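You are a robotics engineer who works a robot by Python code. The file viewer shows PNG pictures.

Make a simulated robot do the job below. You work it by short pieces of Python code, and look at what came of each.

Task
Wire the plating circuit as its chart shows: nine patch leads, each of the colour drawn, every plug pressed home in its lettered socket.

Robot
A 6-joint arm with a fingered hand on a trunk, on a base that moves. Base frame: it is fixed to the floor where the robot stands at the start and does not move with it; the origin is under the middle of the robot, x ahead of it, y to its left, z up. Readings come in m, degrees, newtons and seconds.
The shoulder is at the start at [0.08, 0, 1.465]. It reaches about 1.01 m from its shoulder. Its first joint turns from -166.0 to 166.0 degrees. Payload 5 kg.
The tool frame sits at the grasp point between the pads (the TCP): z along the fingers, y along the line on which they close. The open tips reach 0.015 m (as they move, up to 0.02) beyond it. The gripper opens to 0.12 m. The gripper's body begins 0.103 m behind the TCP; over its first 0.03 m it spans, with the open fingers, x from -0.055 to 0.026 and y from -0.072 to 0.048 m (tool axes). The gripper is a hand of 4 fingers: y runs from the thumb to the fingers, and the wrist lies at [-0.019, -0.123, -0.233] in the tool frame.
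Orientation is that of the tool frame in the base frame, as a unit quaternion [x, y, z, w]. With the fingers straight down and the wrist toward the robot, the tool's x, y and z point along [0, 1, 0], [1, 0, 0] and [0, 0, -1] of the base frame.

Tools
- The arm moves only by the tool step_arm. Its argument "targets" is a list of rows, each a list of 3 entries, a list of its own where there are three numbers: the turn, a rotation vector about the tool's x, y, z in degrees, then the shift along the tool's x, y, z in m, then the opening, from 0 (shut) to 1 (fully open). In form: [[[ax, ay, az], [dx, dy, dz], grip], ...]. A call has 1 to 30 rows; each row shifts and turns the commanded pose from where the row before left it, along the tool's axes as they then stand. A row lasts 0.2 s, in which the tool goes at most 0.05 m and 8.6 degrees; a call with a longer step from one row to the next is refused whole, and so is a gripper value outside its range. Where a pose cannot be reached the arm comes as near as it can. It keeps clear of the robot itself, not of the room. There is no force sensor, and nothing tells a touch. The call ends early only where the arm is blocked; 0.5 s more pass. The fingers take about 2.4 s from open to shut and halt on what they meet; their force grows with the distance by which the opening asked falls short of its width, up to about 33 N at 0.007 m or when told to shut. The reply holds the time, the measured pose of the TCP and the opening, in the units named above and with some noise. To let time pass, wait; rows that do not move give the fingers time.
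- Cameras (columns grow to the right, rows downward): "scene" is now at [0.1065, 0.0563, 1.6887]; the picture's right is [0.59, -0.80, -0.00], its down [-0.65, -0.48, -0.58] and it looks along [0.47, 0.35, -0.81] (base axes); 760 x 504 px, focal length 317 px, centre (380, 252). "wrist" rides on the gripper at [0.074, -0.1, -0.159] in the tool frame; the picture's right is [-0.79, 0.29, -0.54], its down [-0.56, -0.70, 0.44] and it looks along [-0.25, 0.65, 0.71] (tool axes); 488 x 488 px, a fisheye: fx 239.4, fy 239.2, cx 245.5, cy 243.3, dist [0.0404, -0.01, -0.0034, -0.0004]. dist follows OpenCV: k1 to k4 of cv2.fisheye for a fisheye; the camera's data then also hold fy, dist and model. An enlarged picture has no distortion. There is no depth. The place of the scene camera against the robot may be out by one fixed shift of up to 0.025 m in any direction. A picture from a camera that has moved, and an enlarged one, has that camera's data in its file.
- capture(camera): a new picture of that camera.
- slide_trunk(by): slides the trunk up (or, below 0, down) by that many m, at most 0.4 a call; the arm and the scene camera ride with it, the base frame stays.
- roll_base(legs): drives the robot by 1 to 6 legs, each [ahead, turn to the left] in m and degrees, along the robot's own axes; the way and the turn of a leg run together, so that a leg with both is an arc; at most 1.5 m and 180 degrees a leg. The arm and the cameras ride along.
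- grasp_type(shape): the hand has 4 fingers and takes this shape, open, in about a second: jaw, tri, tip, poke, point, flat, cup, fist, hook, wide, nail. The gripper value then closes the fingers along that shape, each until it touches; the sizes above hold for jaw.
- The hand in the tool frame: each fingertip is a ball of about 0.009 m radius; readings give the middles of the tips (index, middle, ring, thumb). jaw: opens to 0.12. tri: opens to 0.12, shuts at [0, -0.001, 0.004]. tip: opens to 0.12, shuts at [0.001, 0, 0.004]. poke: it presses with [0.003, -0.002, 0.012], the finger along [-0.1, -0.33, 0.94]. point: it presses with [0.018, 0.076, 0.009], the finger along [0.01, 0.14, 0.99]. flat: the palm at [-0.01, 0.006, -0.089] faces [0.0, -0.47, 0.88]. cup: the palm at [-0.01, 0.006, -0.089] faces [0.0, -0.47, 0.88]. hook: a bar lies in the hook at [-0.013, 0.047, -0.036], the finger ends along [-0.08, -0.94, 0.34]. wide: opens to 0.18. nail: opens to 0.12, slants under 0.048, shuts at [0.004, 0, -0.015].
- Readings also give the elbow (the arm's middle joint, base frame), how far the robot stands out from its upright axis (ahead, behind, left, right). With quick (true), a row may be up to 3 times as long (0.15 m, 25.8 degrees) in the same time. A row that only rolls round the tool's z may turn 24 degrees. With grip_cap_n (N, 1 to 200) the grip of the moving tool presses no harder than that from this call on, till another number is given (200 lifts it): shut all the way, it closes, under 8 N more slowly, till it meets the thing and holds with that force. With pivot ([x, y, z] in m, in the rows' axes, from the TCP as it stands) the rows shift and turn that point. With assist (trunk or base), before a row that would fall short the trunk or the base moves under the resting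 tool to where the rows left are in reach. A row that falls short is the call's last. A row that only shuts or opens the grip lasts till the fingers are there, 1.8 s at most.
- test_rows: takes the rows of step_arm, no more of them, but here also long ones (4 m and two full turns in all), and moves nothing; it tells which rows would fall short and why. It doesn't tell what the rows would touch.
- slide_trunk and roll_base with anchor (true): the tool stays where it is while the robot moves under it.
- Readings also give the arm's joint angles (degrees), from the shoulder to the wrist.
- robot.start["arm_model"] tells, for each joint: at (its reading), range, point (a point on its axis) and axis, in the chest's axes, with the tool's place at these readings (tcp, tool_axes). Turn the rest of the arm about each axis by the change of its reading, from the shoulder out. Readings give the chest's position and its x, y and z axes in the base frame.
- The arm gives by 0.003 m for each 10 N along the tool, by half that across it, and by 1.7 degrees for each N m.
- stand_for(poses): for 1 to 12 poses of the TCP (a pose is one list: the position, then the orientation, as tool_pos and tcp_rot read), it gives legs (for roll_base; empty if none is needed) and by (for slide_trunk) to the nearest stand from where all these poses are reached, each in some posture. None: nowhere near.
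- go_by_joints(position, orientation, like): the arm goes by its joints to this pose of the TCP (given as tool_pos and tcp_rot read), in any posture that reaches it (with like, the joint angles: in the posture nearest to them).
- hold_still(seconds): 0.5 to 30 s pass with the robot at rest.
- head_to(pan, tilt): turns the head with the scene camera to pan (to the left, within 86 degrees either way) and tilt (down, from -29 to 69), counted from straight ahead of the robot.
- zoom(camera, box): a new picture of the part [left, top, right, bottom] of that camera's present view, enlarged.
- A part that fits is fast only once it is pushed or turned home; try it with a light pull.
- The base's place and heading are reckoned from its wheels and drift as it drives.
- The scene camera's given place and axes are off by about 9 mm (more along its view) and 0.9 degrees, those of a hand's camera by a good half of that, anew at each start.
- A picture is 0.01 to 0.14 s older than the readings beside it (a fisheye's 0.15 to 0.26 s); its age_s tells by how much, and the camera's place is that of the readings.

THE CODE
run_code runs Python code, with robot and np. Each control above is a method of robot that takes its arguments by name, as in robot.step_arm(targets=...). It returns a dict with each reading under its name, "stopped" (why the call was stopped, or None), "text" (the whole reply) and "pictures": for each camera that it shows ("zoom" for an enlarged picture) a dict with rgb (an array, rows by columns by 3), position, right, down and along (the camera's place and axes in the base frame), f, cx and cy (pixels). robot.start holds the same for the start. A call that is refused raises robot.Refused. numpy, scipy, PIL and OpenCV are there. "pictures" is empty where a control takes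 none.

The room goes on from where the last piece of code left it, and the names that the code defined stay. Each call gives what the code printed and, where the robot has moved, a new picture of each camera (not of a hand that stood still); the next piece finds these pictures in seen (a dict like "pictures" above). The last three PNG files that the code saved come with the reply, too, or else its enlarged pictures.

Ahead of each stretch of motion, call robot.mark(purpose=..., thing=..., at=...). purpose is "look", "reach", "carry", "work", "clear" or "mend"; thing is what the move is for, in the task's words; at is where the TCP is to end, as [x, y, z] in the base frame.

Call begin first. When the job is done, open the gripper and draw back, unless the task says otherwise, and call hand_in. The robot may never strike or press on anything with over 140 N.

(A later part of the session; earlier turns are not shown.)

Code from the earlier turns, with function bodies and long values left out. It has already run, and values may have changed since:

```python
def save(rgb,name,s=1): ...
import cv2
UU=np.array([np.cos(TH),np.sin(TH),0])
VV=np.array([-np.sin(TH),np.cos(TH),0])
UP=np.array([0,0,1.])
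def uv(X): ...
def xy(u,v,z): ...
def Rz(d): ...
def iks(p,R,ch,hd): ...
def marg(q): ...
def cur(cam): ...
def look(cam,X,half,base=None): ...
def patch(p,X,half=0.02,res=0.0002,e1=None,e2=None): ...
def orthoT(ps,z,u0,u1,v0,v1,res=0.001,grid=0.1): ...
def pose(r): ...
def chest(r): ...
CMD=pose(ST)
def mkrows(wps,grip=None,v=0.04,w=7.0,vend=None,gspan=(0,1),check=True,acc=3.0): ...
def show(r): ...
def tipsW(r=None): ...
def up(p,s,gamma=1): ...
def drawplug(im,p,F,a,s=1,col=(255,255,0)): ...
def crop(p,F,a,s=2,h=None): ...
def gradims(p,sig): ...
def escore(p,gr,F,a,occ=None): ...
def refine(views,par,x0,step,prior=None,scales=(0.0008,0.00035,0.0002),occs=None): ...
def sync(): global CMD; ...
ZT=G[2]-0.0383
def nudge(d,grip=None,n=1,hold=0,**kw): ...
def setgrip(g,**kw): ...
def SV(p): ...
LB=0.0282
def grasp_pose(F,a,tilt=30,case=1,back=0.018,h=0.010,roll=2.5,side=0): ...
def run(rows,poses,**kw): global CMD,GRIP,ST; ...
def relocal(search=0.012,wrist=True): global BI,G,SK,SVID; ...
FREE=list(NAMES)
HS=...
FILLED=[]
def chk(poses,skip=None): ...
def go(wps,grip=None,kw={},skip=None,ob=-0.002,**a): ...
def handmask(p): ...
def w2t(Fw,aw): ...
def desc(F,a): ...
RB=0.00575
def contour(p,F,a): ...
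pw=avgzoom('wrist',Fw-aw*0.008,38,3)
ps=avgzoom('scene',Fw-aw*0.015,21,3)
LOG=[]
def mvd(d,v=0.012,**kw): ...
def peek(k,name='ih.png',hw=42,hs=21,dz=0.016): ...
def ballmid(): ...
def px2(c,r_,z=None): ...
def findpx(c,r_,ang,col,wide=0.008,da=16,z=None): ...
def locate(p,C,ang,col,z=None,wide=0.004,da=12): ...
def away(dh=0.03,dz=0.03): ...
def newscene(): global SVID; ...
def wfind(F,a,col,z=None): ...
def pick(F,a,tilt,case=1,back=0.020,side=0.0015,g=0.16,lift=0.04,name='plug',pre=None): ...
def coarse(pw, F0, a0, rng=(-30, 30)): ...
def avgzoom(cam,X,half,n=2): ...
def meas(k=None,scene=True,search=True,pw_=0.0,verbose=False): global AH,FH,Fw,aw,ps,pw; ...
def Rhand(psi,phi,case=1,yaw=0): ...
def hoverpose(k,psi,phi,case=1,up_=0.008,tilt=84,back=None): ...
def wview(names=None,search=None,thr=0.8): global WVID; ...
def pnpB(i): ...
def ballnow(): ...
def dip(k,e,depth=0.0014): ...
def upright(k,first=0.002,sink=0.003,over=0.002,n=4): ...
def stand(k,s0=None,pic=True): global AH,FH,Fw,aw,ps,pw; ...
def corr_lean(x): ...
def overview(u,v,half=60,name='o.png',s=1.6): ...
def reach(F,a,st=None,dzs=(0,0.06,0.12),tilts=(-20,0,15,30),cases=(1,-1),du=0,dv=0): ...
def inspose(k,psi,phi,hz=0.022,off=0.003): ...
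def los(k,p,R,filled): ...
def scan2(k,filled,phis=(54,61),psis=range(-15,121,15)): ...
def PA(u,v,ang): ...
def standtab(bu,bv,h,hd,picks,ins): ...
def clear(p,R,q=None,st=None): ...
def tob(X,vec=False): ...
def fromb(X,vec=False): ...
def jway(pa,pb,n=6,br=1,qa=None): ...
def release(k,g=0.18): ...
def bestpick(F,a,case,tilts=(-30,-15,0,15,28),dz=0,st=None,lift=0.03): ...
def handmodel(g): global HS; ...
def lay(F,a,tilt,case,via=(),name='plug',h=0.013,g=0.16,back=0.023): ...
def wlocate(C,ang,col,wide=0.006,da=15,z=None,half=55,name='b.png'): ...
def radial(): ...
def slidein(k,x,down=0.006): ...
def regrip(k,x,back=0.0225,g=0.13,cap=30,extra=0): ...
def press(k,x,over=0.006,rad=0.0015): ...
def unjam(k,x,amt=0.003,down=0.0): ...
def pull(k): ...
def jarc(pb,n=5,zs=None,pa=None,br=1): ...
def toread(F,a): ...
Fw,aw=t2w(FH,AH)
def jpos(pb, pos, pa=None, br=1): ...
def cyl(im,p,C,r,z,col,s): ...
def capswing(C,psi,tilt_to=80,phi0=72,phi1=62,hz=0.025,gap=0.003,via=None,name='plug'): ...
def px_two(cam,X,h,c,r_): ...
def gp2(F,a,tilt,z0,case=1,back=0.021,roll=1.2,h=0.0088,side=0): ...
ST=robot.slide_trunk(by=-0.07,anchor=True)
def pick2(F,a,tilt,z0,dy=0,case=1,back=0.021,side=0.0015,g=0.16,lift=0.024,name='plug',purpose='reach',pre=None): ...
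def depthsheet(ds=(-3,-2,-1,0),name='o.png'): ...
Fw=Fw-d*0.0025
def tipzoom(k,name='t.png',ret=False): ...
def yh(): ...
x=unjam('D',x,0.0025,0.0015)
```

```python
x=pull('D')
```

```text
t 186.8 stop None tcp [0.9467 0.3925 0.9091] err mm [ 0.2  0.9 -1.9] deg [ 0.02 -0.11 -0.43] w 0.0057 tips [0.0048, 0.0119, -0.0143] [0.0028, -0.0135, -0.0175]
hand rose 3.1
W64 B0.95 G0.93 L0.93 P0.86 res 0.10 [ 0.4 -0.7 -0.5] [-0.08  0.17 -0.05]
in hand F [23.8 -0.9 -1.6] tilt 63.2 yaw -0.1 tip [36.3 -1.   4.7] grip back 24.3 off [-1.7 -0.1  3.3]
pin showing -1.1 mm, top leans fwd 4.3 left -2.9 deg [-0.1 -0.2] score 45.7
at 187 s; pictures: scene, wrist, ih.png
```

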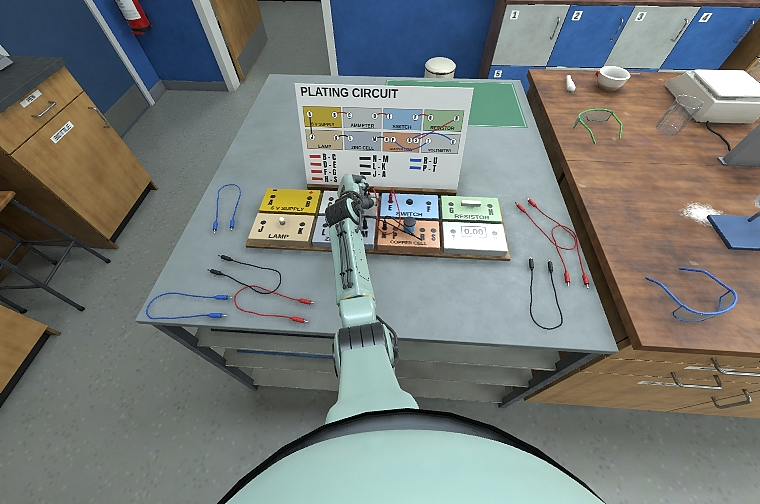

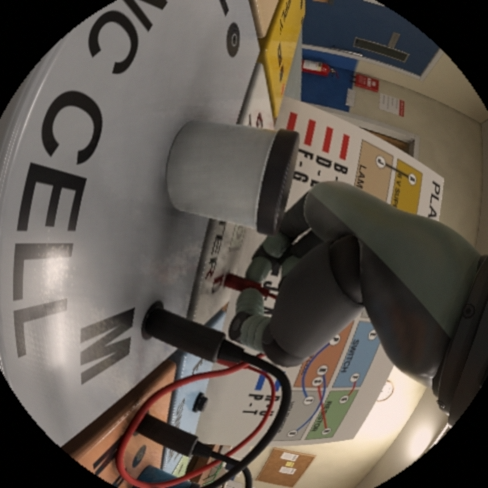

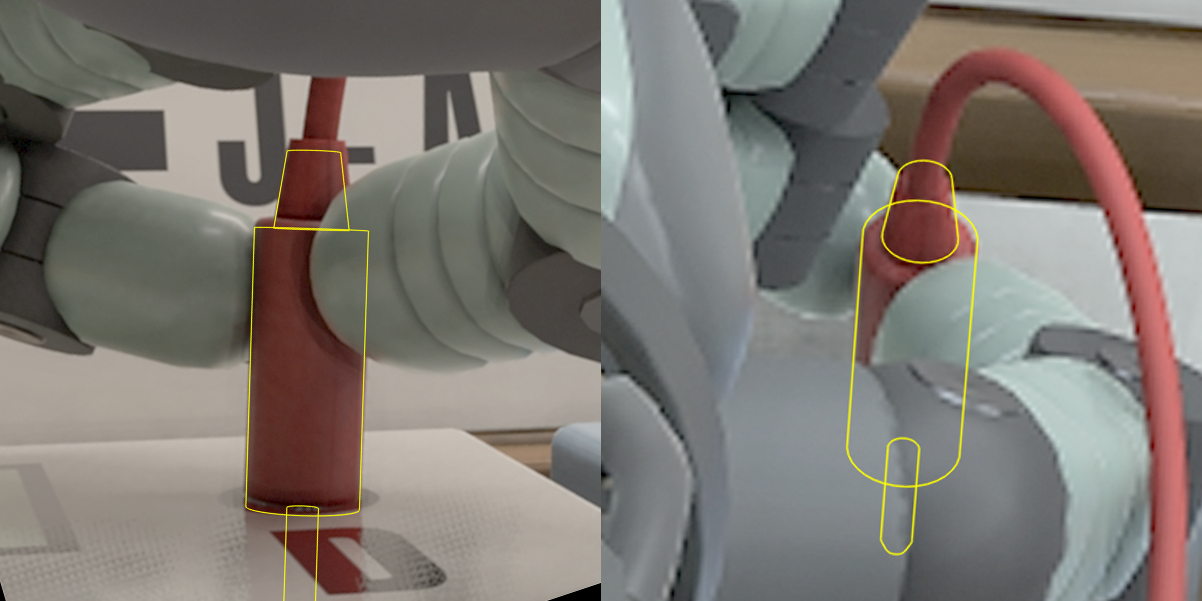

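```python
FILLED.append('D');FREE.remove('D');newscene()
P={}
def findt(u,v,ang,col,wide=0.01,da=18,z=None):
    a=PA(0,0,ang)[1];C=xy(u,v,ZT+RB if z is None else z)-a*LB/2;p=avgzoom('scene',C,21,2);F,a,an,s=locate(p,C,ang,col,z,wide,da)
    print('plug',uv(F).round(4),'ang %.1f score %.1f'%(an,s),'shift',(uv(F-a*LB/2-C)*1000).round(1));return F,a,crop(p,F,a)
init=dict(kRa=(0.762,-0.08,-8,'k'),kRb=(0.756,-0.13,-8,'k'),rFa=(0.977,-0.083,28,'r'),rFb=(1.0,-0.123,28,'r'),rNa=(0.69,-0.165,176,'r'),rNb=(0.69,-0.215,176,'r'),kLa=(0.72,0.82,75,'k'),kLb=(0.67,0.83,75,'k'),rLa=(0.59,0.53,-99,'r'),rLb=(0.54,0.54,-99,'r'),b2a=(0.59,0.76,-88,'b'),b2b=(0.54,0.76,-88,'b'),b1a=(0.82,0.88,-170,'b'),b1b=(0.83,0.83,-170,'b'))
ims=[]
for k,(u,v,an,c) in init.items():
    print(k,end=' ');F,a,im=findt(u,v,an,c,0.014);P[k]=(F,a);ims.append(cv2.resize(im,(220,220),interpolation=cv2.INTER_AREA))
save(np.vstack([np.hstack(ims[:7]),np.hstack(ims[7:])]),'a.png')
save(orthoT([SV(look('scene',xy(u,v,0.87),80,SV(cur('scene')))) for u,v in ((0.72,0.8),(0.72,0.35),(0.75,-0.05))],ZT+0.003,0.48,1.05,-0.28,1.0,res=0.0008),'o.png')
```

```text
S65 12 [-0.   0.2 -0.1] [ 0.01 -0.   -0.  ]
kRa plug [ 0.7587 -0.0795  0.8568] ang -7.2 score 30.8 shift [-3.4  0.3  0. ]
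kRb plug [ 0.7523 -0.131   0.8568] ang -7.2 score 31.0 shift [-3.7 -1.2  0. ]
rFa plug [ 0.9742 -0.082   0.8568] ang 29.7 score 28.3 shift [-2.6  0.7  0. ]
rFb plug [ 0.9985 -0.1231  0.8568] ang 29.3 score 28.9 shift [-1.4 -0.3  0. ]
rNa plug [ 0.6886 -0.1638  0.8568] ang 171.9 score 30.4 shift [-1.5  0.2  0. ]
rNb plug [ 0.6855 -0.2132  0.8568] ang 175.3 score 30.1 shift [-4.5  1.6  0. ]
kLa plug [0.7194 0.8162 0.8568] ang 73.1 score 29.2 shift [-1.  -3.7  0. ]
kLb plug [0.6697 0.8291 0.8568] ang 76.2 score 29.4 shift [ 0.  -0.9  0. ]
rLa plug [0.5884 0.5289 0.8568] ang -98.7 score 27.0 shift [-1.7 -1.1  0. ]
rLb plug [0.5356 0.5371 0.8568] ang -101.4 score 27.0 shift [-3.8 -3.   0. ]
b2a plug [0.5903 0.7559 0.8568] ang -87.8 score 24.2 shift [ 0.3 -4.1  0. ]
b2b plug [0.5385 0.7539 0.8568] ang -87.8 score 24.6 shift [-1.6 -6.1  0. ]
b1a plug [0.8178 0.8752 0.8568] ang -166.7 score 26.5 shift [-2.4 -4.   0. ]
b1b plug [0.8296 0.8246 0.8568] ang -166.8 score 25.3 shift [-0.6 -4.7  0. ]
at 187 s; pictures: a.png, o.png
```

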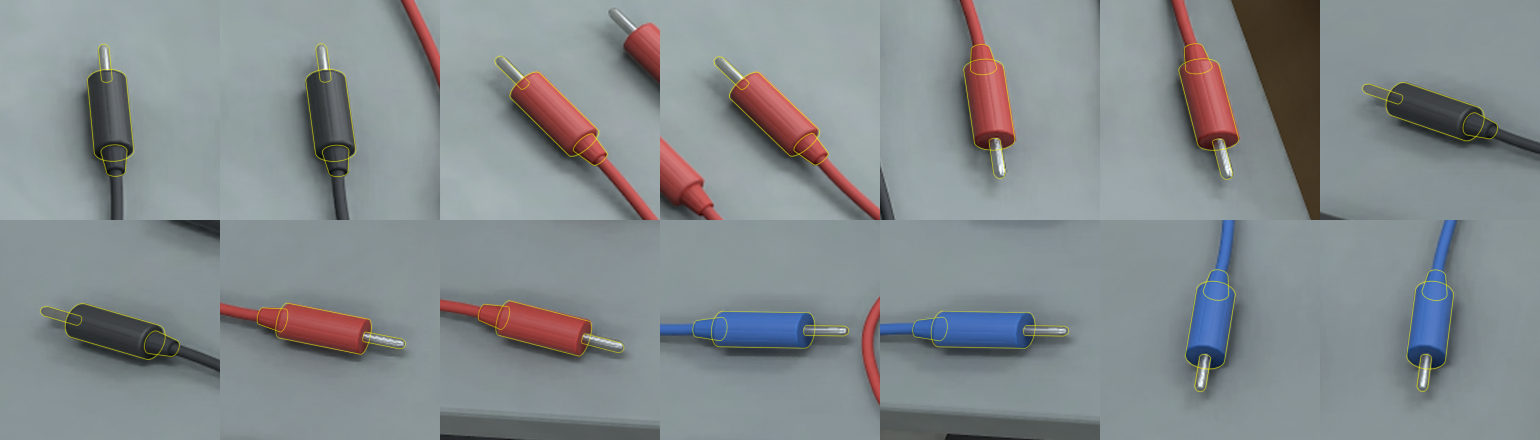

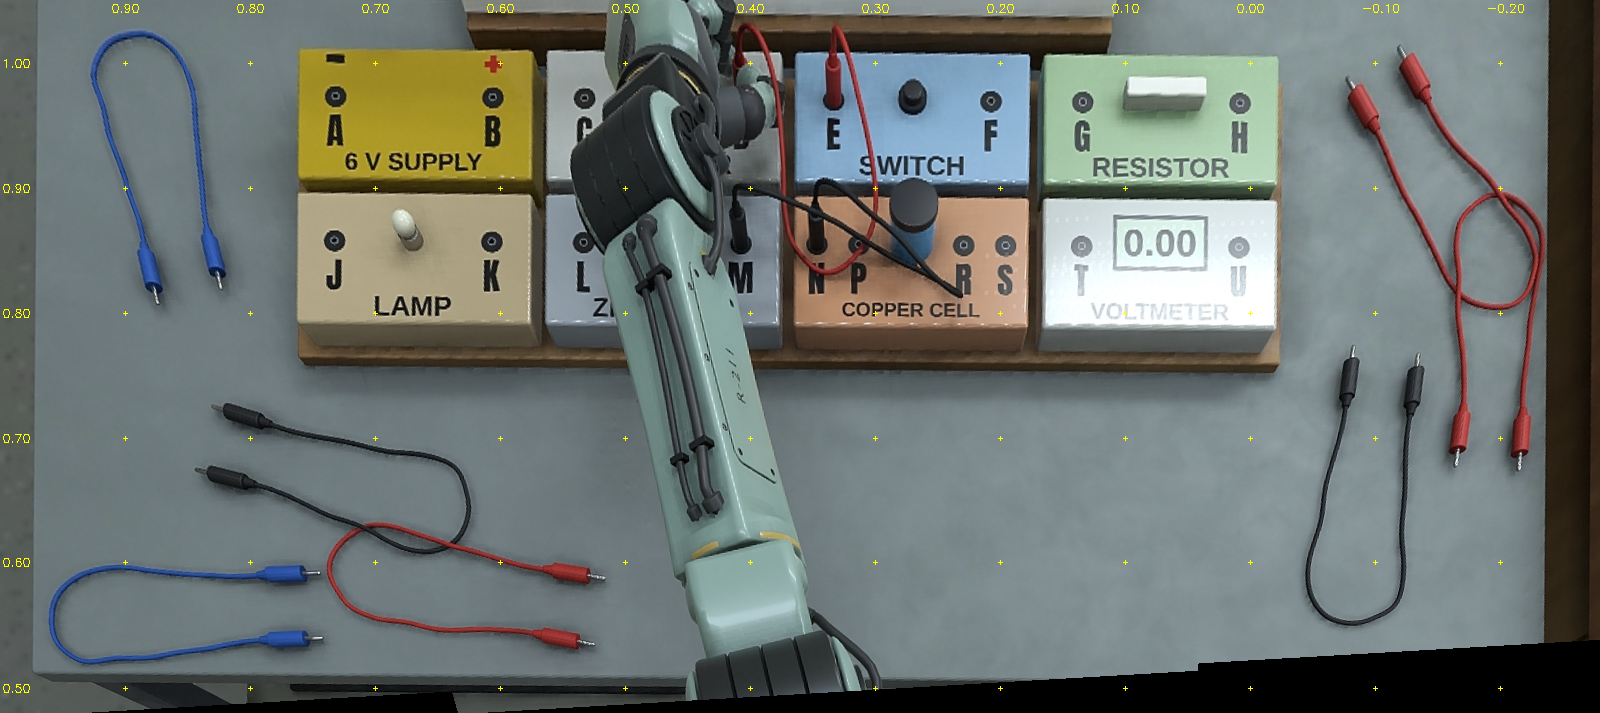

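```python
def tab2(bu,bv,h,hd,picks,ins,tilts=(8,18,28)):
    ch=xy(bu,bv,h);o=[]
    for k,(F,a) in picks.items():
        b=(-99,0,0)
        for t in tilts:
            p,R=grasp_pose(F,a,t,1);s1=iks(p,R,ch,hd+12);s2=iks(p+UP*0.03,R,ch,hd+12)
            for i in (1,0):
                if s1 and s2:
                    m=min(marg(s1[i]),marg(s2[i]))-(3 if i==0 else 0)
                    if m>b[0]:b=(m,t,i)
        if b[0]>0:o.append('%s:%.0f(t%d%s)'%(k,b[0],b[1],'' if b[2] else '*'))
    o.append('|')
    for k,ps_ in ins.items():
        q=iks(*inspose(k,ps_,58),ch,hd+12);q2=iks(*inspose(k,ps_,58,hz=0.06),ch,hd+12)
        if q and q2 and min(marg(q[1]),marg(q2[1]))>2:o.append(k)
    print('%.2f %.2f %.2f hd%d'%(bu,bv,h,hd),' '.join(o))
INS=dict(A=45,B=45,C=45,J=45,K=45,L=45,P=22,R=10,S=8,T=45,U=45,F=75,G=45,H=45)
print(uv(chest(ST)[0]),chest(ST)[1])
for bu,bv,hd in ((0.093,0.30,3),(0.18,0.305,3),(0.18,0.53,0),(0.18,0.05,0),(0.1,0.7,0)):
    for h in (1.33,1.41,1.49,1.56):tab2(bu,bv,h,hd,P,INS)
```

```text
[0.0932 0.297  1.4043] 15.211903919035798
0.09 0.30 1.33 hd3 kRa:38(t28) kRb:41(t28) kLa:45(t28) kLb:41(t28) | B C J K L P R S T U F G H
0.09 0.30 1.41 hd3 kRa:42(t18) kRb:45(t18) kLa:49(t18) kLb:45(t18) | B C J K L P R S T U F G H
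0.09 0.30 1.49 hd3 kRa:43(t18) kRb:44(t18) kLa:40(t28) kLb:45(t18) | K L P R S T U F G
0.09 0.30 1.56 hd3 kRa:30(t28) | L P R S T U
0.18 0.30 1.33 hd3 kRa:28(t18) kRb:32(t18) rFa:54(t28) rFb:33(t28) kLa:36(t28) kLb:33(t28) | A B C J K L P R S T U F G H
0.18 0.30 1.41 hd3 kRa:31(t8) kRb:36(t8) rFa:34(t28) kLa:40(t18) kLb:37(t18) | A B C J K L P R S T U F G H
0.18 0.30 1.49 hd3 kRa:35(t8) kRb:39(t8) kLa:44(t8) kLb:41(t8) | B C J K L P R S T U F G H
0.18 0.30 1.56 hd3 kRa:38(t8) kRb:40(t8) kLa:38(t28) kLb:40(t18) rLa:3(t8) rLb:1(t8) | C K L P R S T U F G
0.18 0.53 1.33 hd0 kRa:50(t28) kRb:53(t28) kLa:21(t8) kLb:19(t8) b1a:22(t8) b1b:18(t8) | A B C J K L P R S T U F G H
0.18 0.53 1.41 hd0 kRa:50(t28) kRb:33(t28) kLa:21(t8) kLb:16(t8) | A B C J K L P R S T U F G
0.18 0.53 1.49 hd0 kLa:20(t8) kLb:15(t8) | A B C J K L P R S T U G
0.18 0.53 1.56 hd0 kLa:21(t8) kLb:16(t8) b2a:3(t8) | A B C J K L P R S T
0.18 0.05 1.33 hd0 kRa:17(t28) kRb:18(t28) rFa:40(t28) rFb:45(t28) | K L P R S T U F G H
0.18 0.05 1.41 hd0 kRa:18(t18) kRb:21(t18) rFa:45(t8) rFb:49(t8) | L P R S T U F G H
0.18 0.05 1.49 hd0 kRa:21(t18) kRb:25(t8) rFa:45(t18) rFb:39(t28) rNa:8(t8) | P R S T U F G H
0.18 0.05 1.56 hd0 kRa:27(t8) kRb:26(t8) | R S T U F G H
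0.10 0.70 1.33 hd0 kLa:24(t8) kLb:18(t8) | A B C J K L P R S T
0.10 0.70 1.41 hd0 kLa:20(t8) kLb:14(t8) | A B C J K L P R S
0.10 0.70 1.49 hd0 kLa:20(t8) kLb:13(t8) | A B C J K L P R
0.10 0.70 1.56 hd0 kLa:20(t8) kLb:14(t8) b2a:1(t8) | J K L
at 187 s; pictures: none, as the robot has not moved
```

```python
def lowpath(poses,n=8):
    print(' '.join('(%.2f %.2f %.3f)'%(*uv(p_)[:2],((HS[:,:3]@R_.T+p_)[:,2]-HS[:,3]).min()-0.8895) for p_,R_ in poses[::max(1,len(poses)//n)]))
F2,a2=P['kLb'];name='first plug of the black lead L-K'
pg,Rg=grasp_pose(F2,a2,24,1,back=0.021,roll=1.2)
p,R,h=release('D');handmodel(0.18)
p1=(p+h*0.012+UP*0.02,R);p2=(p+h*0.045+UP*0.06,R)
W=[p1,p2]+jpos((pg+UP*0.06,Rg),[(0.85,0.55,0.985),(0.76,0.68,0.96)],pa=p2)+[(pg+UP*0.03,Rg)]
rows,poses=mkrows(W,0.16,w=8,v=0.048);lowpath(poses)
if chk(poses,'D')>0:
    robot.mark(purpose='reach',thing=name,at=pg.tolist());run(rows,poses);sync();handmodel(0.16);wview();F2,a2=wfind(F2,a2,'k');Fr,ar=toread(F2,a2)
```

```text
t 187.7 stop None tcp [0.9472 0.3918 0.9104] err mm [ 0.7  0.2 -0.6] deg [ 0.04 -0.16 -0.41] w 0.023 tips [0.004, 0.0198, -0.0145] [0.0033, -0.0214, -0.0164]
plan: rows 18 margin 42 jump 1 min|j6| 34 clear [0.015 0.03  0.015] qend [-48.  26.   0.  75. -28. -66.  77.]
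(0.94 0.39 0.022) (0.92 0.42 0.068) (0.89 0.48 0.084) (0.85 0.54 0.086) (0.82 0.60 0.081) (0.77 0.66 0.071) (0.73 0.72 0.054) (0.69 0.78 0.032) (0.67 0.81 -0.001)
nearest obstacle M 23
t 191.7 stop None tcp [0.6657 0.8106 0.8749] err mm [-0.7 -1.1  0.1] deg [-0.22  0.18 -0.05] w 0.0205 tips [0.0044, 0.0194, -0.0147] [0.0025, -0.0201, -0.0165]
W66 A0.97 B0.96 C0.96 res 0.05 [ 0.2 -0.3  0.2] [ 0.05 -0.01  0.03]
Traceback (most recent call last):
  File "code125", line 11, in <module>
    robot.mark(purpose='reach',thing=name,at=pg.tolist());run(rows,poses);sync();handmodel(0.16);wview();F2,a2=wfind(F2,a2,'k');Fr,ar=toread(F2,a2)
                                                                                                               ~~~~~^^^^^^^^^^^
  File "code61", line 17, in wfind
    p=avgzoom('wrist',F-a*0.012,45,1);ang=np.degrees(np.arctan2(a@VV,a@UU));F2,a2,an,s=locate(p,F-a*LB/2,ang,col,z,0.002,5)
                                                                                       ~~~~~~^^^^^^^^^^^^^^^^^^^^^^^^^^^^^^
  File "code60", line 15, in locate
    x,s=max([refine([p],par,x,[1,1,2]) for s,x in cand[:3]],key=lambda t:t[1])
        ~~~^^^^^^^^^^^^^^^^^^^^^^^^^^^^^^^^^^^^^^^^^^^^^^^^^^^^^^^^^^^^^^^^^^^
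ValueError: max() iterable argument is empty
at 192 s; pictures: scene, wrist, 1961_zoom.png, 1962_zoom.png, 1964_zoom.png
```

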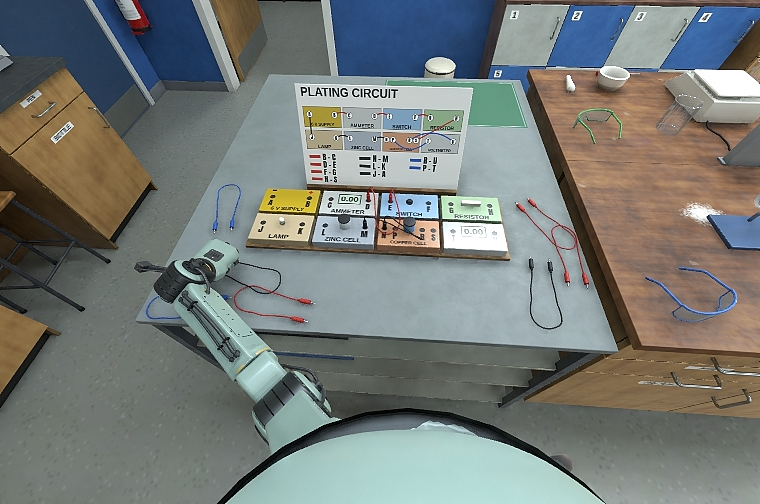

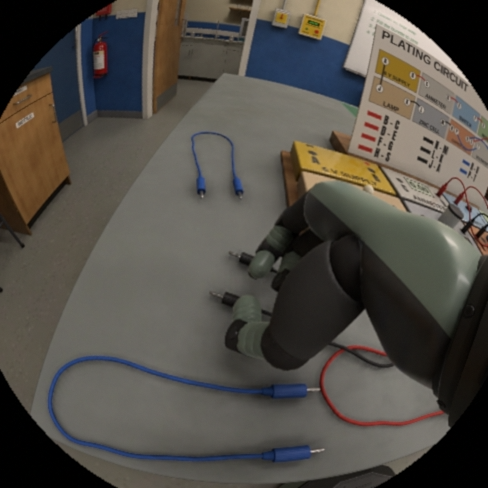

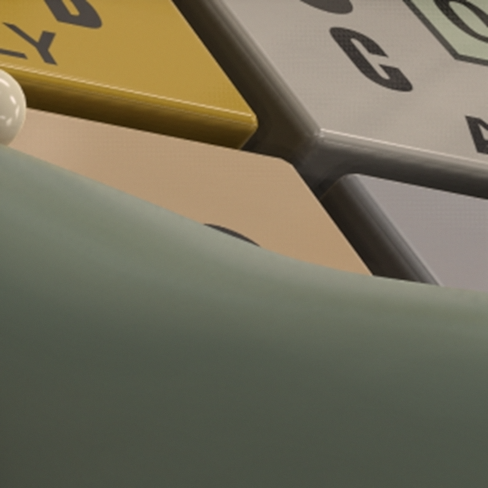

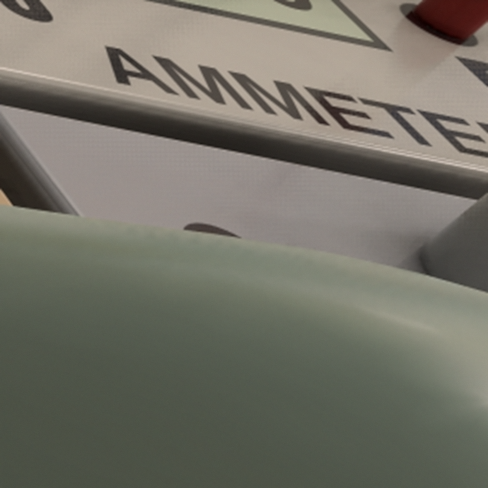

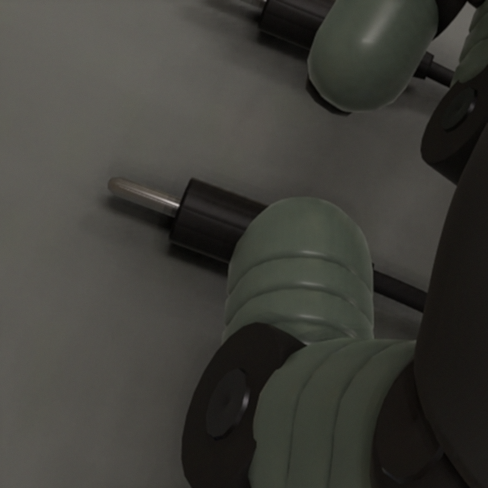

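```python
def wfind(F,a,col=None,z=None):
    p=avgzoom('wrist',F-a*0.008,45,1);n=np.cross(UP,a)
    def par(x):
        a_=Rz(x[2])@a;return F+(a*x[0]+n*x[1])/1000,a_
    r=[refine([p],par,[i,j,0],[1,1,2],lambda x:0.02*x[2]**2,(0.0008,0.00035,0.0002),[None]) for i in (-2,0,2) for j in (-2,0,2)]
    x,s=max(r,key=lambda t:t[1]);F2,a2=par(x);print('wrist fit shift',(uv(F2-F)*1000).round(1),'dang %.1f score %.1f'%(x[2],s));save(cv2.resize(crop(p,F2,a2),(500,500),interpolation=cv2.INTER_AREA),'b.png');return F2,a2
F2,a2=wfind(F2,a2);Fr,ar=toread(F2,a2)
```

```text
wrist fit shift [-0.8  0.7  0. ] dang 0.1 score 21.4
reading frame shift [-0.9  0.   0.7]
at 192 s; pictures: b.png
```

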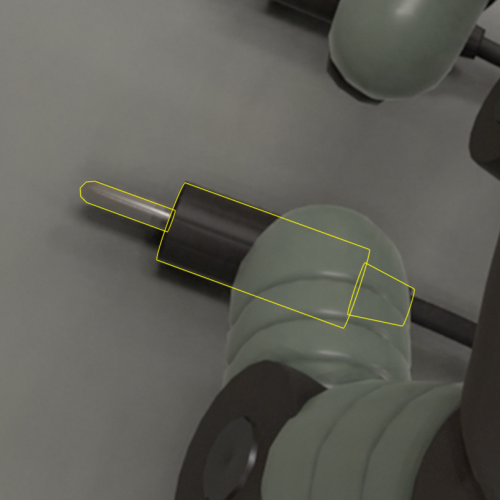

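```python
def pick2(F,a,tilt,z0=None,dy=0,case=1,back=0.021,side=0.0015,g=0.16,lift=0.024,name='plug',purpose='reach',pre=None):
    z0=ZT if z0 is None else z0
    Pn=F-a*back;a_=Rz(dy)@a;pg,Rg=gp2(Pn+a_*back,a_,tilt,z0,case,back=back,side=side)
    robot.mark(purpose=purpose,thing=name,at=pg.tolist())
    go((pre or [])+[(pg+UP*0.014,Rg),(pg-UP*0.0005,Rg)],g,v=0.02,check=False,gspan=(0,.3))
    T=tipsW()[[0,3]];print('tips above surface',((T[:,2]-z0)*1000).round(1),'mid-plug',(uv(T.mean(0)-Pn)*1000).round(1))
    if (T[:,2]-z0).min()>0.0135:raise Exception('hand held up')
    setgrip(0,grip_cap_n=5)
    robot.mark(purpose='carry',thing=name,at=(pg+UP*lift).tolist())
    r=nudge([0,0,lift],n=int(round(lift/0.008)));T=np.array(r['fingertips']);gap=1000*np.linalg.norm(T[0]-T[3]);print('tip gap %.1f'%gap);sync();handmodel(0)
    if gap<22:raise Exception('nothing held')
    t=np.radians(90-tilt);A=np.array([case*np.sin(t),0,np.cos(t)]);mid=(T[0]+T[3])/2
    return mid+np.array([0,-0.001,0])+A*(back-0.0015)+np.array([-case*A[2],0,abs(A[0])])*0.0055,A
def carry(k,psi,pos,tilt,phi=58,up_=0.009,top=0.03,name='plug',v=0.035,w=7):
    ph,Rh=hoverpose(k,psi,phi,tilt=tilt,up_=up_)
    rows,poses=mkrows(jpos((ph+UP*top,Rh),pos)+[(ph,Rh)],v=v,w=w);lowpath(poses)
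    if chk(poses)<0:raise Exception('obstacle')
    robot.mark(purpose='carry',thing=name+' to socket '+k,at=ph.tolist());run(rows,poses);newscene()
scan2('L',FILLED,psis=(0,10,20,30,45))
FH,AH=pick2(Fr,ar,24,name=name)
carry('L',18,[(0.685,0.74,0.925),(0.74,0.63,0.955)],76,name=name);e=meas('L')
```

```text
L 54 0:[zinc 38 b12 c99 L56] 10:[zinc 37 b12 c99 L55] 20:[zinc 33 b12 c99 L53] 30:[zinc 30 b12 c99 L51] 45:[zinc 23 b12 c99 L48]
L 61 0:[lamp 33 b11 c99 L56] 10:[lamp 35 b11 c99 L55] 20:[zinc 33 b11 c99 L53] 30:[zinc 30 b11 c99 L51] 45:[zinc 23 b11 c99 L48]
plan: rows 5 margin 42 jump 0 min|j6| 61 clear [ 0.     0.312 -0.002] qend [-48.  25.   0.  70. -29. -61.  80.]
nearest obstacle lamp 149
t 193.1 stop None tcp [0.6673 0.8124 0.8449] err mm [1.2 0.4 1.8] deg [0.16 0.1  0.07] w 0.0205 tips [0.0044, 0.0194, -0.0147] [0.0028, -0.0202, -0.0172]
tips above surface [ 9.4 10.4] mid-plug [2.8 0.  4.1]
t 194.6 stop None tcp [0.6668 0.8134 0.8438] err mm [0.7 1.4 0.7] deg [0.16 0.1  0.07] w 0.0066 tips [0.0058, 0.0096, -0.015] [0.0022, -0.0157, -0.0166]
t 195.6 stop None tcp [0.6666 0.8137 0.8661] err mm [ 0.5  1.6 -1. ] deg [0.16 0.1  0.07] w 0.0049 tips [0.0052, 0.0097, -0.014] [0.0017, -0.0148, -0.0175]
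tip gap 25.0
plan: rows 17 margin 34 jump 1 min|j6| 65 clear [0.023 0.123 0.022] qend [-32.  34.   0.  60. -62. -69.   6.]
(0.67 0.81 -0.015) (0.67 0.79 0.002) (0.68 0.75 0.026) (0.70 0.71 0.044) (0.73 0.66 0.055) (0.76 0.61 0.063) (0.80 0.55 0.064) (0.84 0.51 0.054) (0.84 0.51 0.032)
nearest obstacle zinc 27
t 199.6 stop None tcp [0.84   0.5058 0.9288] err mm [ 2.5 -0.   2. ] deg [0.03 0.14 0.03] w 0.0033 tips [0.0052, 0.0097, -0.014] [0.0034, -0.0146, -0.0158]
S67 9 [0.1 0.3 0.2] [ 0.02 -0.   -0.  ]
W68 A0.94 B0.95 C0.95 K0.94 L0.85 res 0.06 [-0.6 -0.4  0.6] [-0.07  0.04 -0.01]
in hand F [21.3 -4.7 -2.2] tilt 68.2 yaw -2.3 tip [34.3 -5.2  3. ] grip back 20.5 off [-2.1 -1.4  5.1]
ball-socket mm [ 1.9 -3.5  9.6] axis [-0.093  0.157 -0.983] lean 10.5
at 200 s; pictures: scene, wrist, ih.png
```

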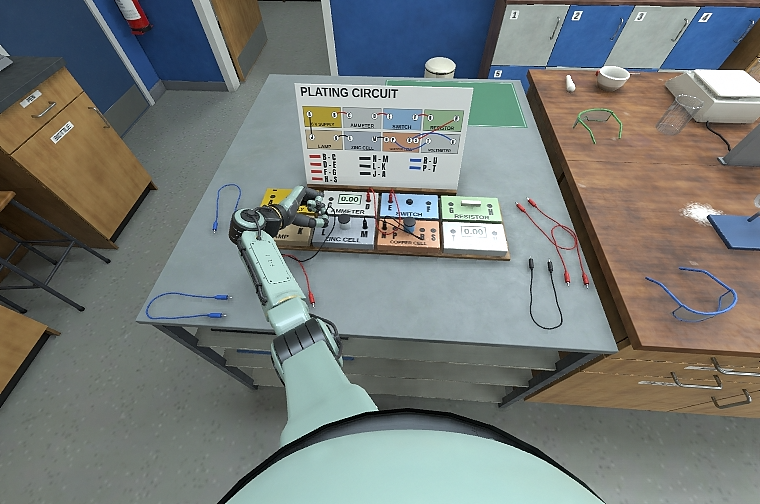

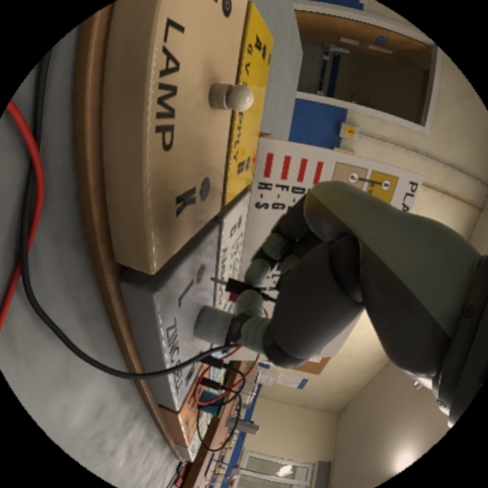

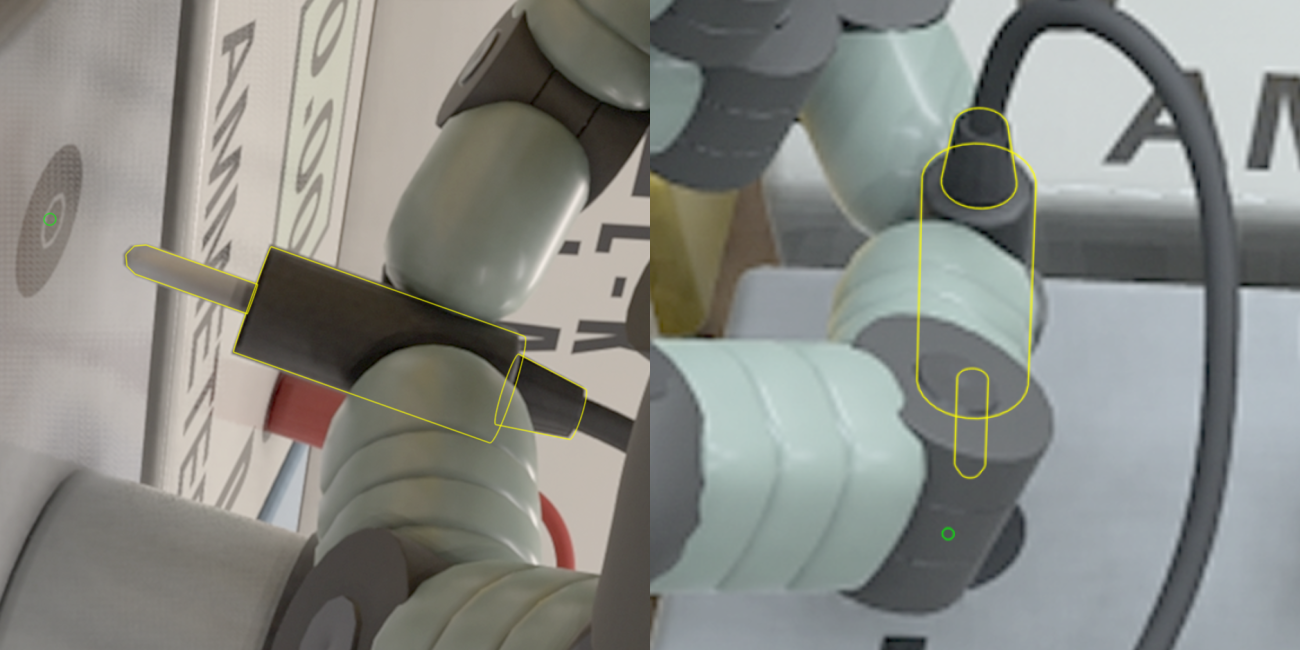

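```python
def wdir():
    d=Fw-pw['position'];d[2]=0;return d/np.linalg.norm(d)
def near(k,e,hz=0.004):
    robot.mark(purpose='work',thing='plug into socket '+k,at=(pose(ST)[0]-e-UP*0.013).tolist())
    mvd(-e+UP*hz-wdir()*0.0005,v=0.005);e=meas(k,search=False);return e
e=near('L',e);dh,e1=tipzoom('L')
```

```text
t 200.3 stop None tcp [0.8355 0.5098 0.9218] err mm [0.2 0.2 0.6] deg [ 0.11 -0.26  0.  ] w 0.0033 tips [0.0052, 0.0097, -0.014] [0.0034, -0.0146, -0.0158]
   asked [-2.3  3.8 -5.6] went [-4.6  4.  -7. ]
W69 A0.93 B0.94 C0.94 K0.93 L0.81 res 0.08 [2.6 0.3 1.2] [-0.04 -0.    0.12]
in hand F [22.3 -5.5 -4.1] tilt 71.9 yaw -3.5 tip [35.6 -6.4  0.2] grip back 20.6 off [-1.6 -1.8  4.4]
ball-socket mm [-1.7  1.   6.4] axis [-0.131  0.205 -0.97 ] lean 14.1
tipzoom: far [ 0.76 -0.66  0.  ] right [-0.66 -0.76  0.  ] elev 16.0
at 200 s; pictures: scene, wrist, ih.png, t.png
```

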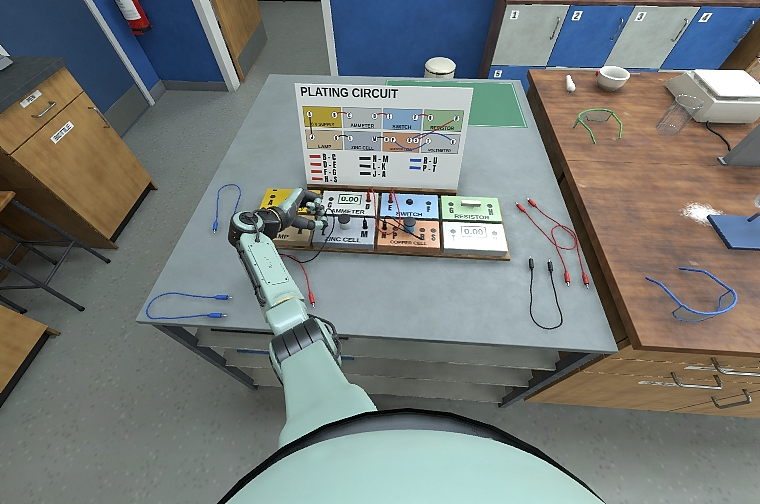

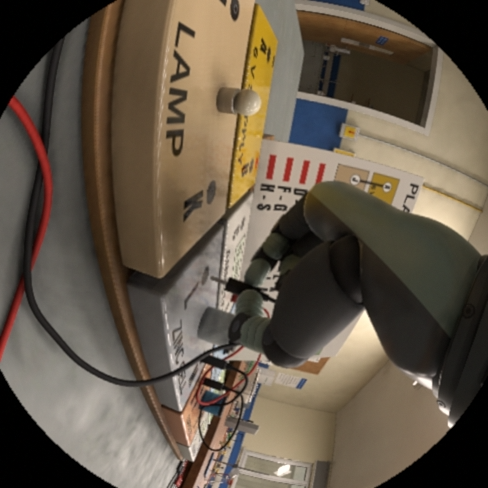

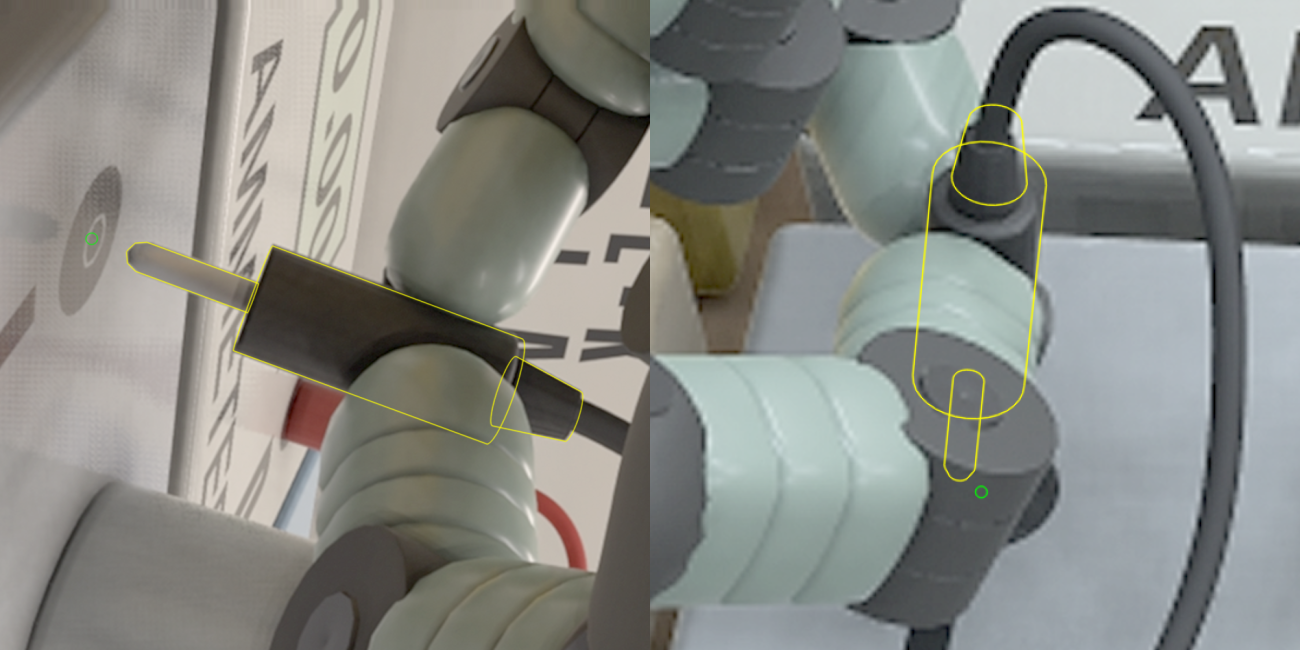

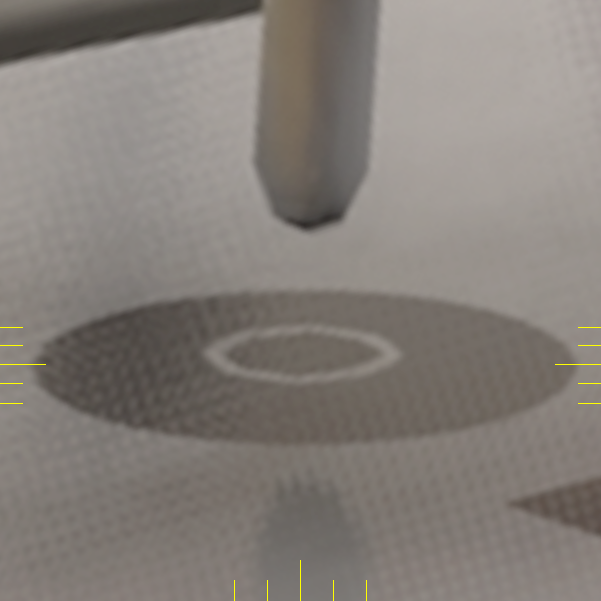

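```python
p0=pose(ST)[0];w0=robot.capture(camera='wrist');print({k:v for k,v in w0['pictures']['wrist'].items() if k in('age_s','position')},w0['text'][:300])
ST=robot.hold_still(seconds=0.5);show(ST);print((uv(pose(ST)[0]-p0)*1000).round(1))
e=meas('L',search=False);dh,e1=tipzoom('L')
```

```text
{'position': array([0.537 , 0.7723, 0.9428]), 'age_s': 0.158} taken
t 200.8 stop None tcp [0.8355 0.5097 0.922 ] err mm [0.3 0.1 0.8] deg [ 0.11 -0.26  0.  ] w 0.0033 tips [0.0052, 0.0097, -0.014] [0.0034, -0.0146, -0.0158]
[ 0.1 -0.1  0.2]
W70 A0.95 B0.95 C0.95 K0.93 res 0.02 [ 0.5 -0.8  0.6] [-0.03  0.04  0.04]
in hand F [22.6 -5.8 -4.5] tilt 73.0 yaw -4.1 tip [36.  -6.8 -0.5] grip back 20.7 off [-1.5 -1.8  4.3]
ball-socket mm [-2.7  2.6  4.6] axis [-0.146  0.22  -0.965] lean 15.3
tipzoom: far [ 0.75 -0.66  0.  ] right [-0.66 -0.75  0.  ] elev 15.4
at 201 s; pictures: scene, wrist, ih.png, t.png
```

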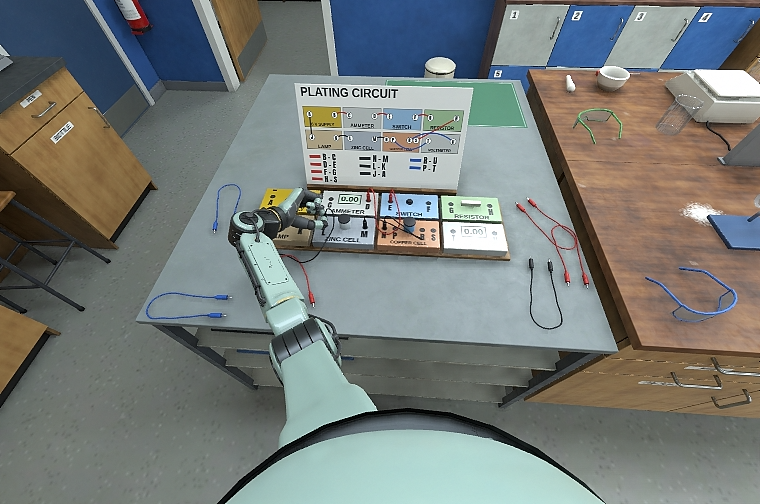

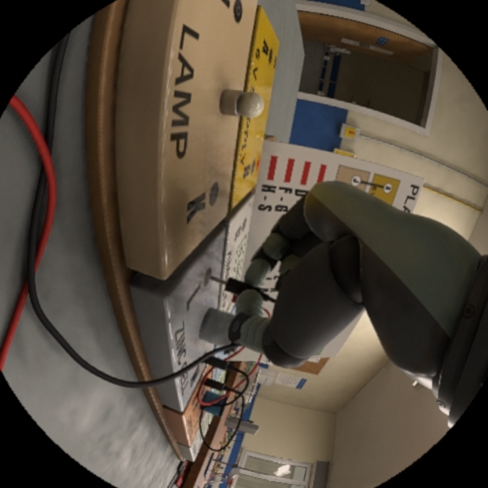

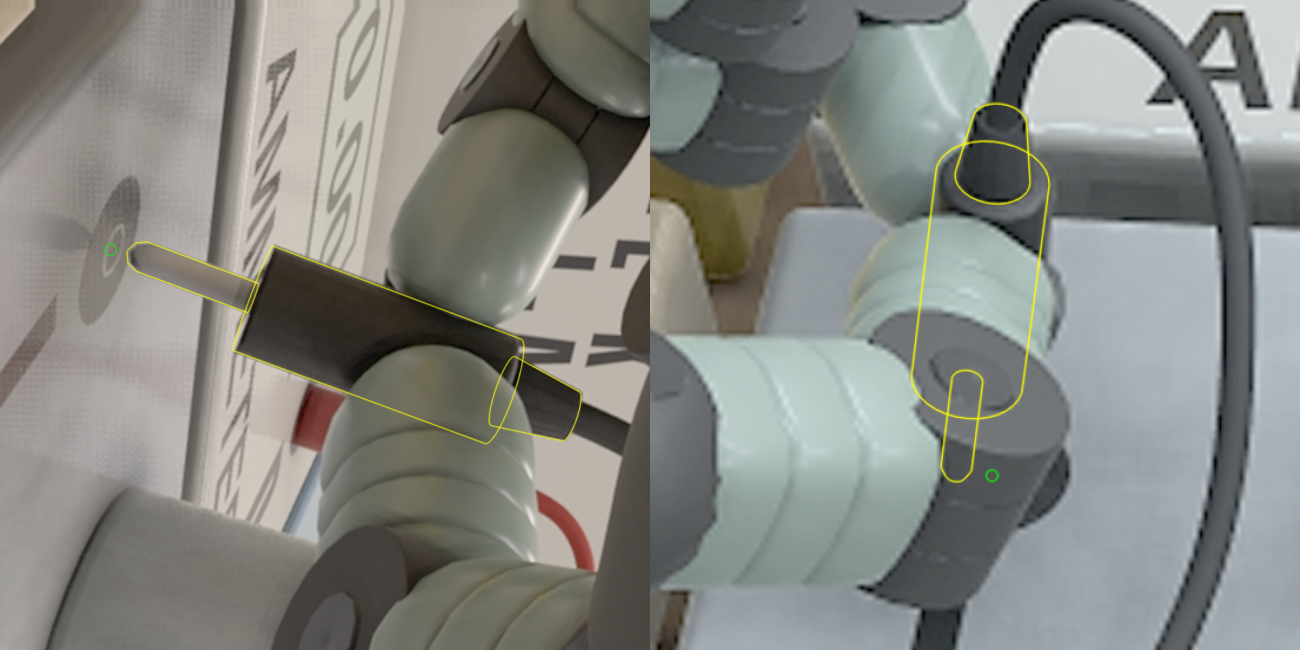

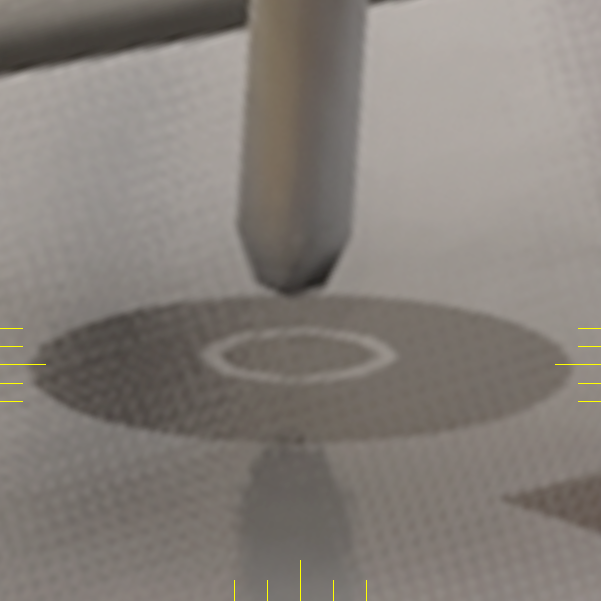

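```python
_run0=run if '_run0' not in globals() else _run0
def run(rows,poses,hold=0,**kw):
    if hold:rows=list(rows)+[[[0,0,0],[0,0,0],rows[-1][2]]]*hold;poses=list(poses)+[poses[-1]]*hold
    return _run0(rows,poses,**kw)
def mvd(d,v=0.012,hold=2,**kw):
    p0=pose(ST)[0];d=np.array(d,float);n=max(1,int(np.ceil(np.linalg.norm(d)/v)));r=nudge(d,n=n,hold=hold,**kw);m=pose(r)[0]-p0
    print('   asked',(uv(d)*1000).round(1),'went',(uv(m)*1000).round(1));LOG.append((d,m));return r
mvd(-UP*0.0058+e1*0.0002,v=0.003)
wview();dh,e1=tipzoom('L')
```

```text
t 201.7 stop None tcp [0.835  0.5081 0.9189] err mm [-0.1 -1.4  3.5] deg [ 0.11 -0.26  0.  ] w 0.0033 tips [0.0052, 0.0097, -0.014] [0.0034, -0.0146, -0.0158]
   asked [-0.1 -0.2 -5.8] went [-0.5 -1.6 -3.1]
W71 A0.94 B0.94 C0.95 K0.89 res 0.03 [-0.5 -0.5  0.1] [0.01 0.08 0.01]
tipzoom: far [ 0.76 -0.65  0.  ] right [-0.65 -0.76  0.  ] elev 14.1
at 202 s; pictures: scene, wrist, t.png
```

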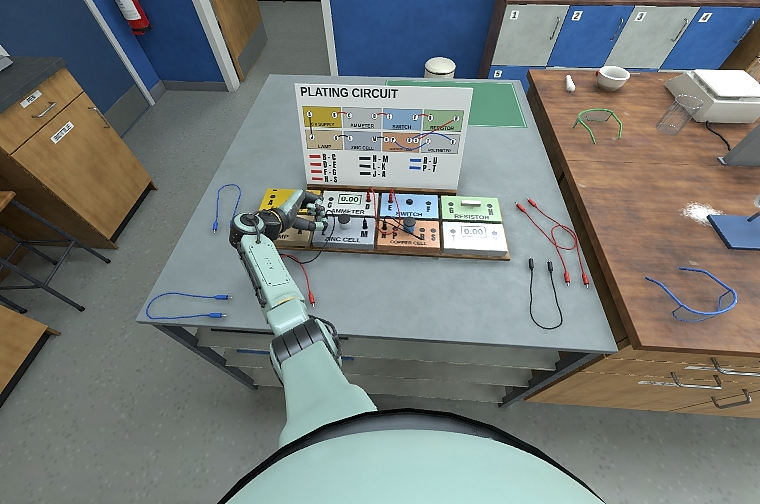

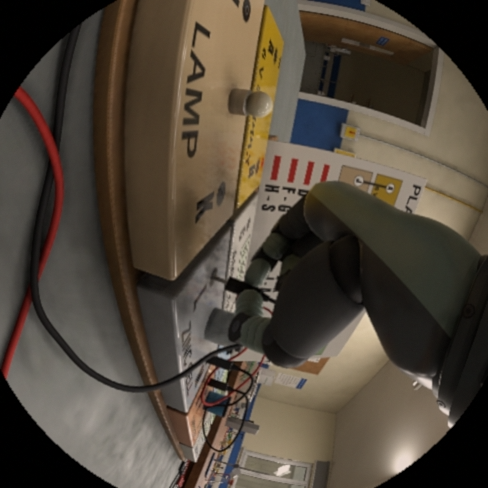

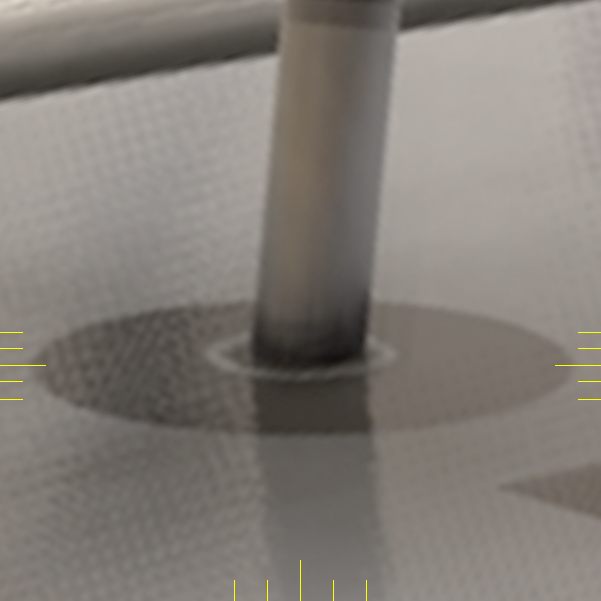

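```python
def stand(k,s0=None,pic=True,l0=(0,0),lr=8,smin=-0.3):
    global Fw,aw,FH,AH,pw,ps
    wview();X=SK[k];pw=avgzoom('wrist',X+UP*0.022,46,2);ps=avgzoom('scene',X+UP*0.022,21,2)
    def par(x):
        a=-UP+np.tan(np.radians(x[1]))*-UU+np.tan(np.radians(x[2]))*-VV;a/=np.linalg.norm(a);return X-UP*0.002-a*(x[0]+2)/1000+(UU*x[3]+VV*x[4])/1000,a
    gw=gradims(pw,max(.8,0.0006*pw['f']/0.18));gs=gradims(ps,max(.8,0.0006*ps['f']/1.0));occ=handmask(ps)
    S=np.arange(0,14,1.) if s0 is None else np.unique(np.clip(s0+np.arange(-2,2.1,1),0,14))
    c=sorted([(-escore(pw,gw,*par([s,l0[0]+i,l0[1]+j,0,0]))-escore(ps,gs,*par([s,l0[0]+i,l0[1]+j,0,0]),occ),[s,l0[0]+i,l0[1]+j,0,0]) for s in S for i in range(-lr,lr+1,2) for j in range(-lr,lr+1,2)])
    x,sc=max([refine([pw,ps],par,t[1],[.5,1,1,.3,.3],lambda x:2*(x[3]**2+x[4]**2)+20*max(0,smin-x[0])**2,(0.0004,0.0002),[None,occ]) for t in c[:4]],key=lambda t:t[1])
    Fw,aw=par(x);FH,AH=w2t(Fw,aw);desc(FH,AH);print('pin showing %.1f mm, top leans fwd %.1f left %.1f deg'%tuple(x[:3]),x[3:].round(1),'score %.1f'%sc)
    if pic:
        ims=[]
        for p in (pw,ps):
            s=2;im=up(p,s,.55);drawplug(im,p,Fw,aw,s);q=dict(p);q.update(rgb=im,f=p['f']*s,cx=p['cx']*s,cy=p['cy']*s)
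            Y=X+UP*0.02;d=Y-p['position'];d/=np.linalg.norm(d);e1=np.cross(d,UP);e1/=np.linalg.norm(e1);ims.append(patch(q,Y,0.03,0.0001,e1,np.cross(d,e1))[:,100:500])
        save(np.hstack(ims),'ih.png')
    return x
def lean0():
    a=pose(ST)[1]@AH;return round(np.degrees(np.arctan2(-a@UU,-a[2]))),round(np.degrees(np.arctan2(-a@VV,-a[2])))
x=stand('L',11,l0=lean0())
```

```text
W72 A0.94 B0.94 C0.95 K0.89 res 0.03 [-0.5 -0.5  0.1] [0.01 0.08 0.01]
in hand F [21.5 -3.6 -2.3] tilt 68.9 yaw 0.2 tip [34.5 -3.5  2.7] grip back 20.5 off [-2.  -1.2  5.2]
pin showing 11.9 mm, top leans fwd 3.1 left -10.1 deg [ 0.4 -0.3] score 59.5
at 202 s; pictures: ih.png
```

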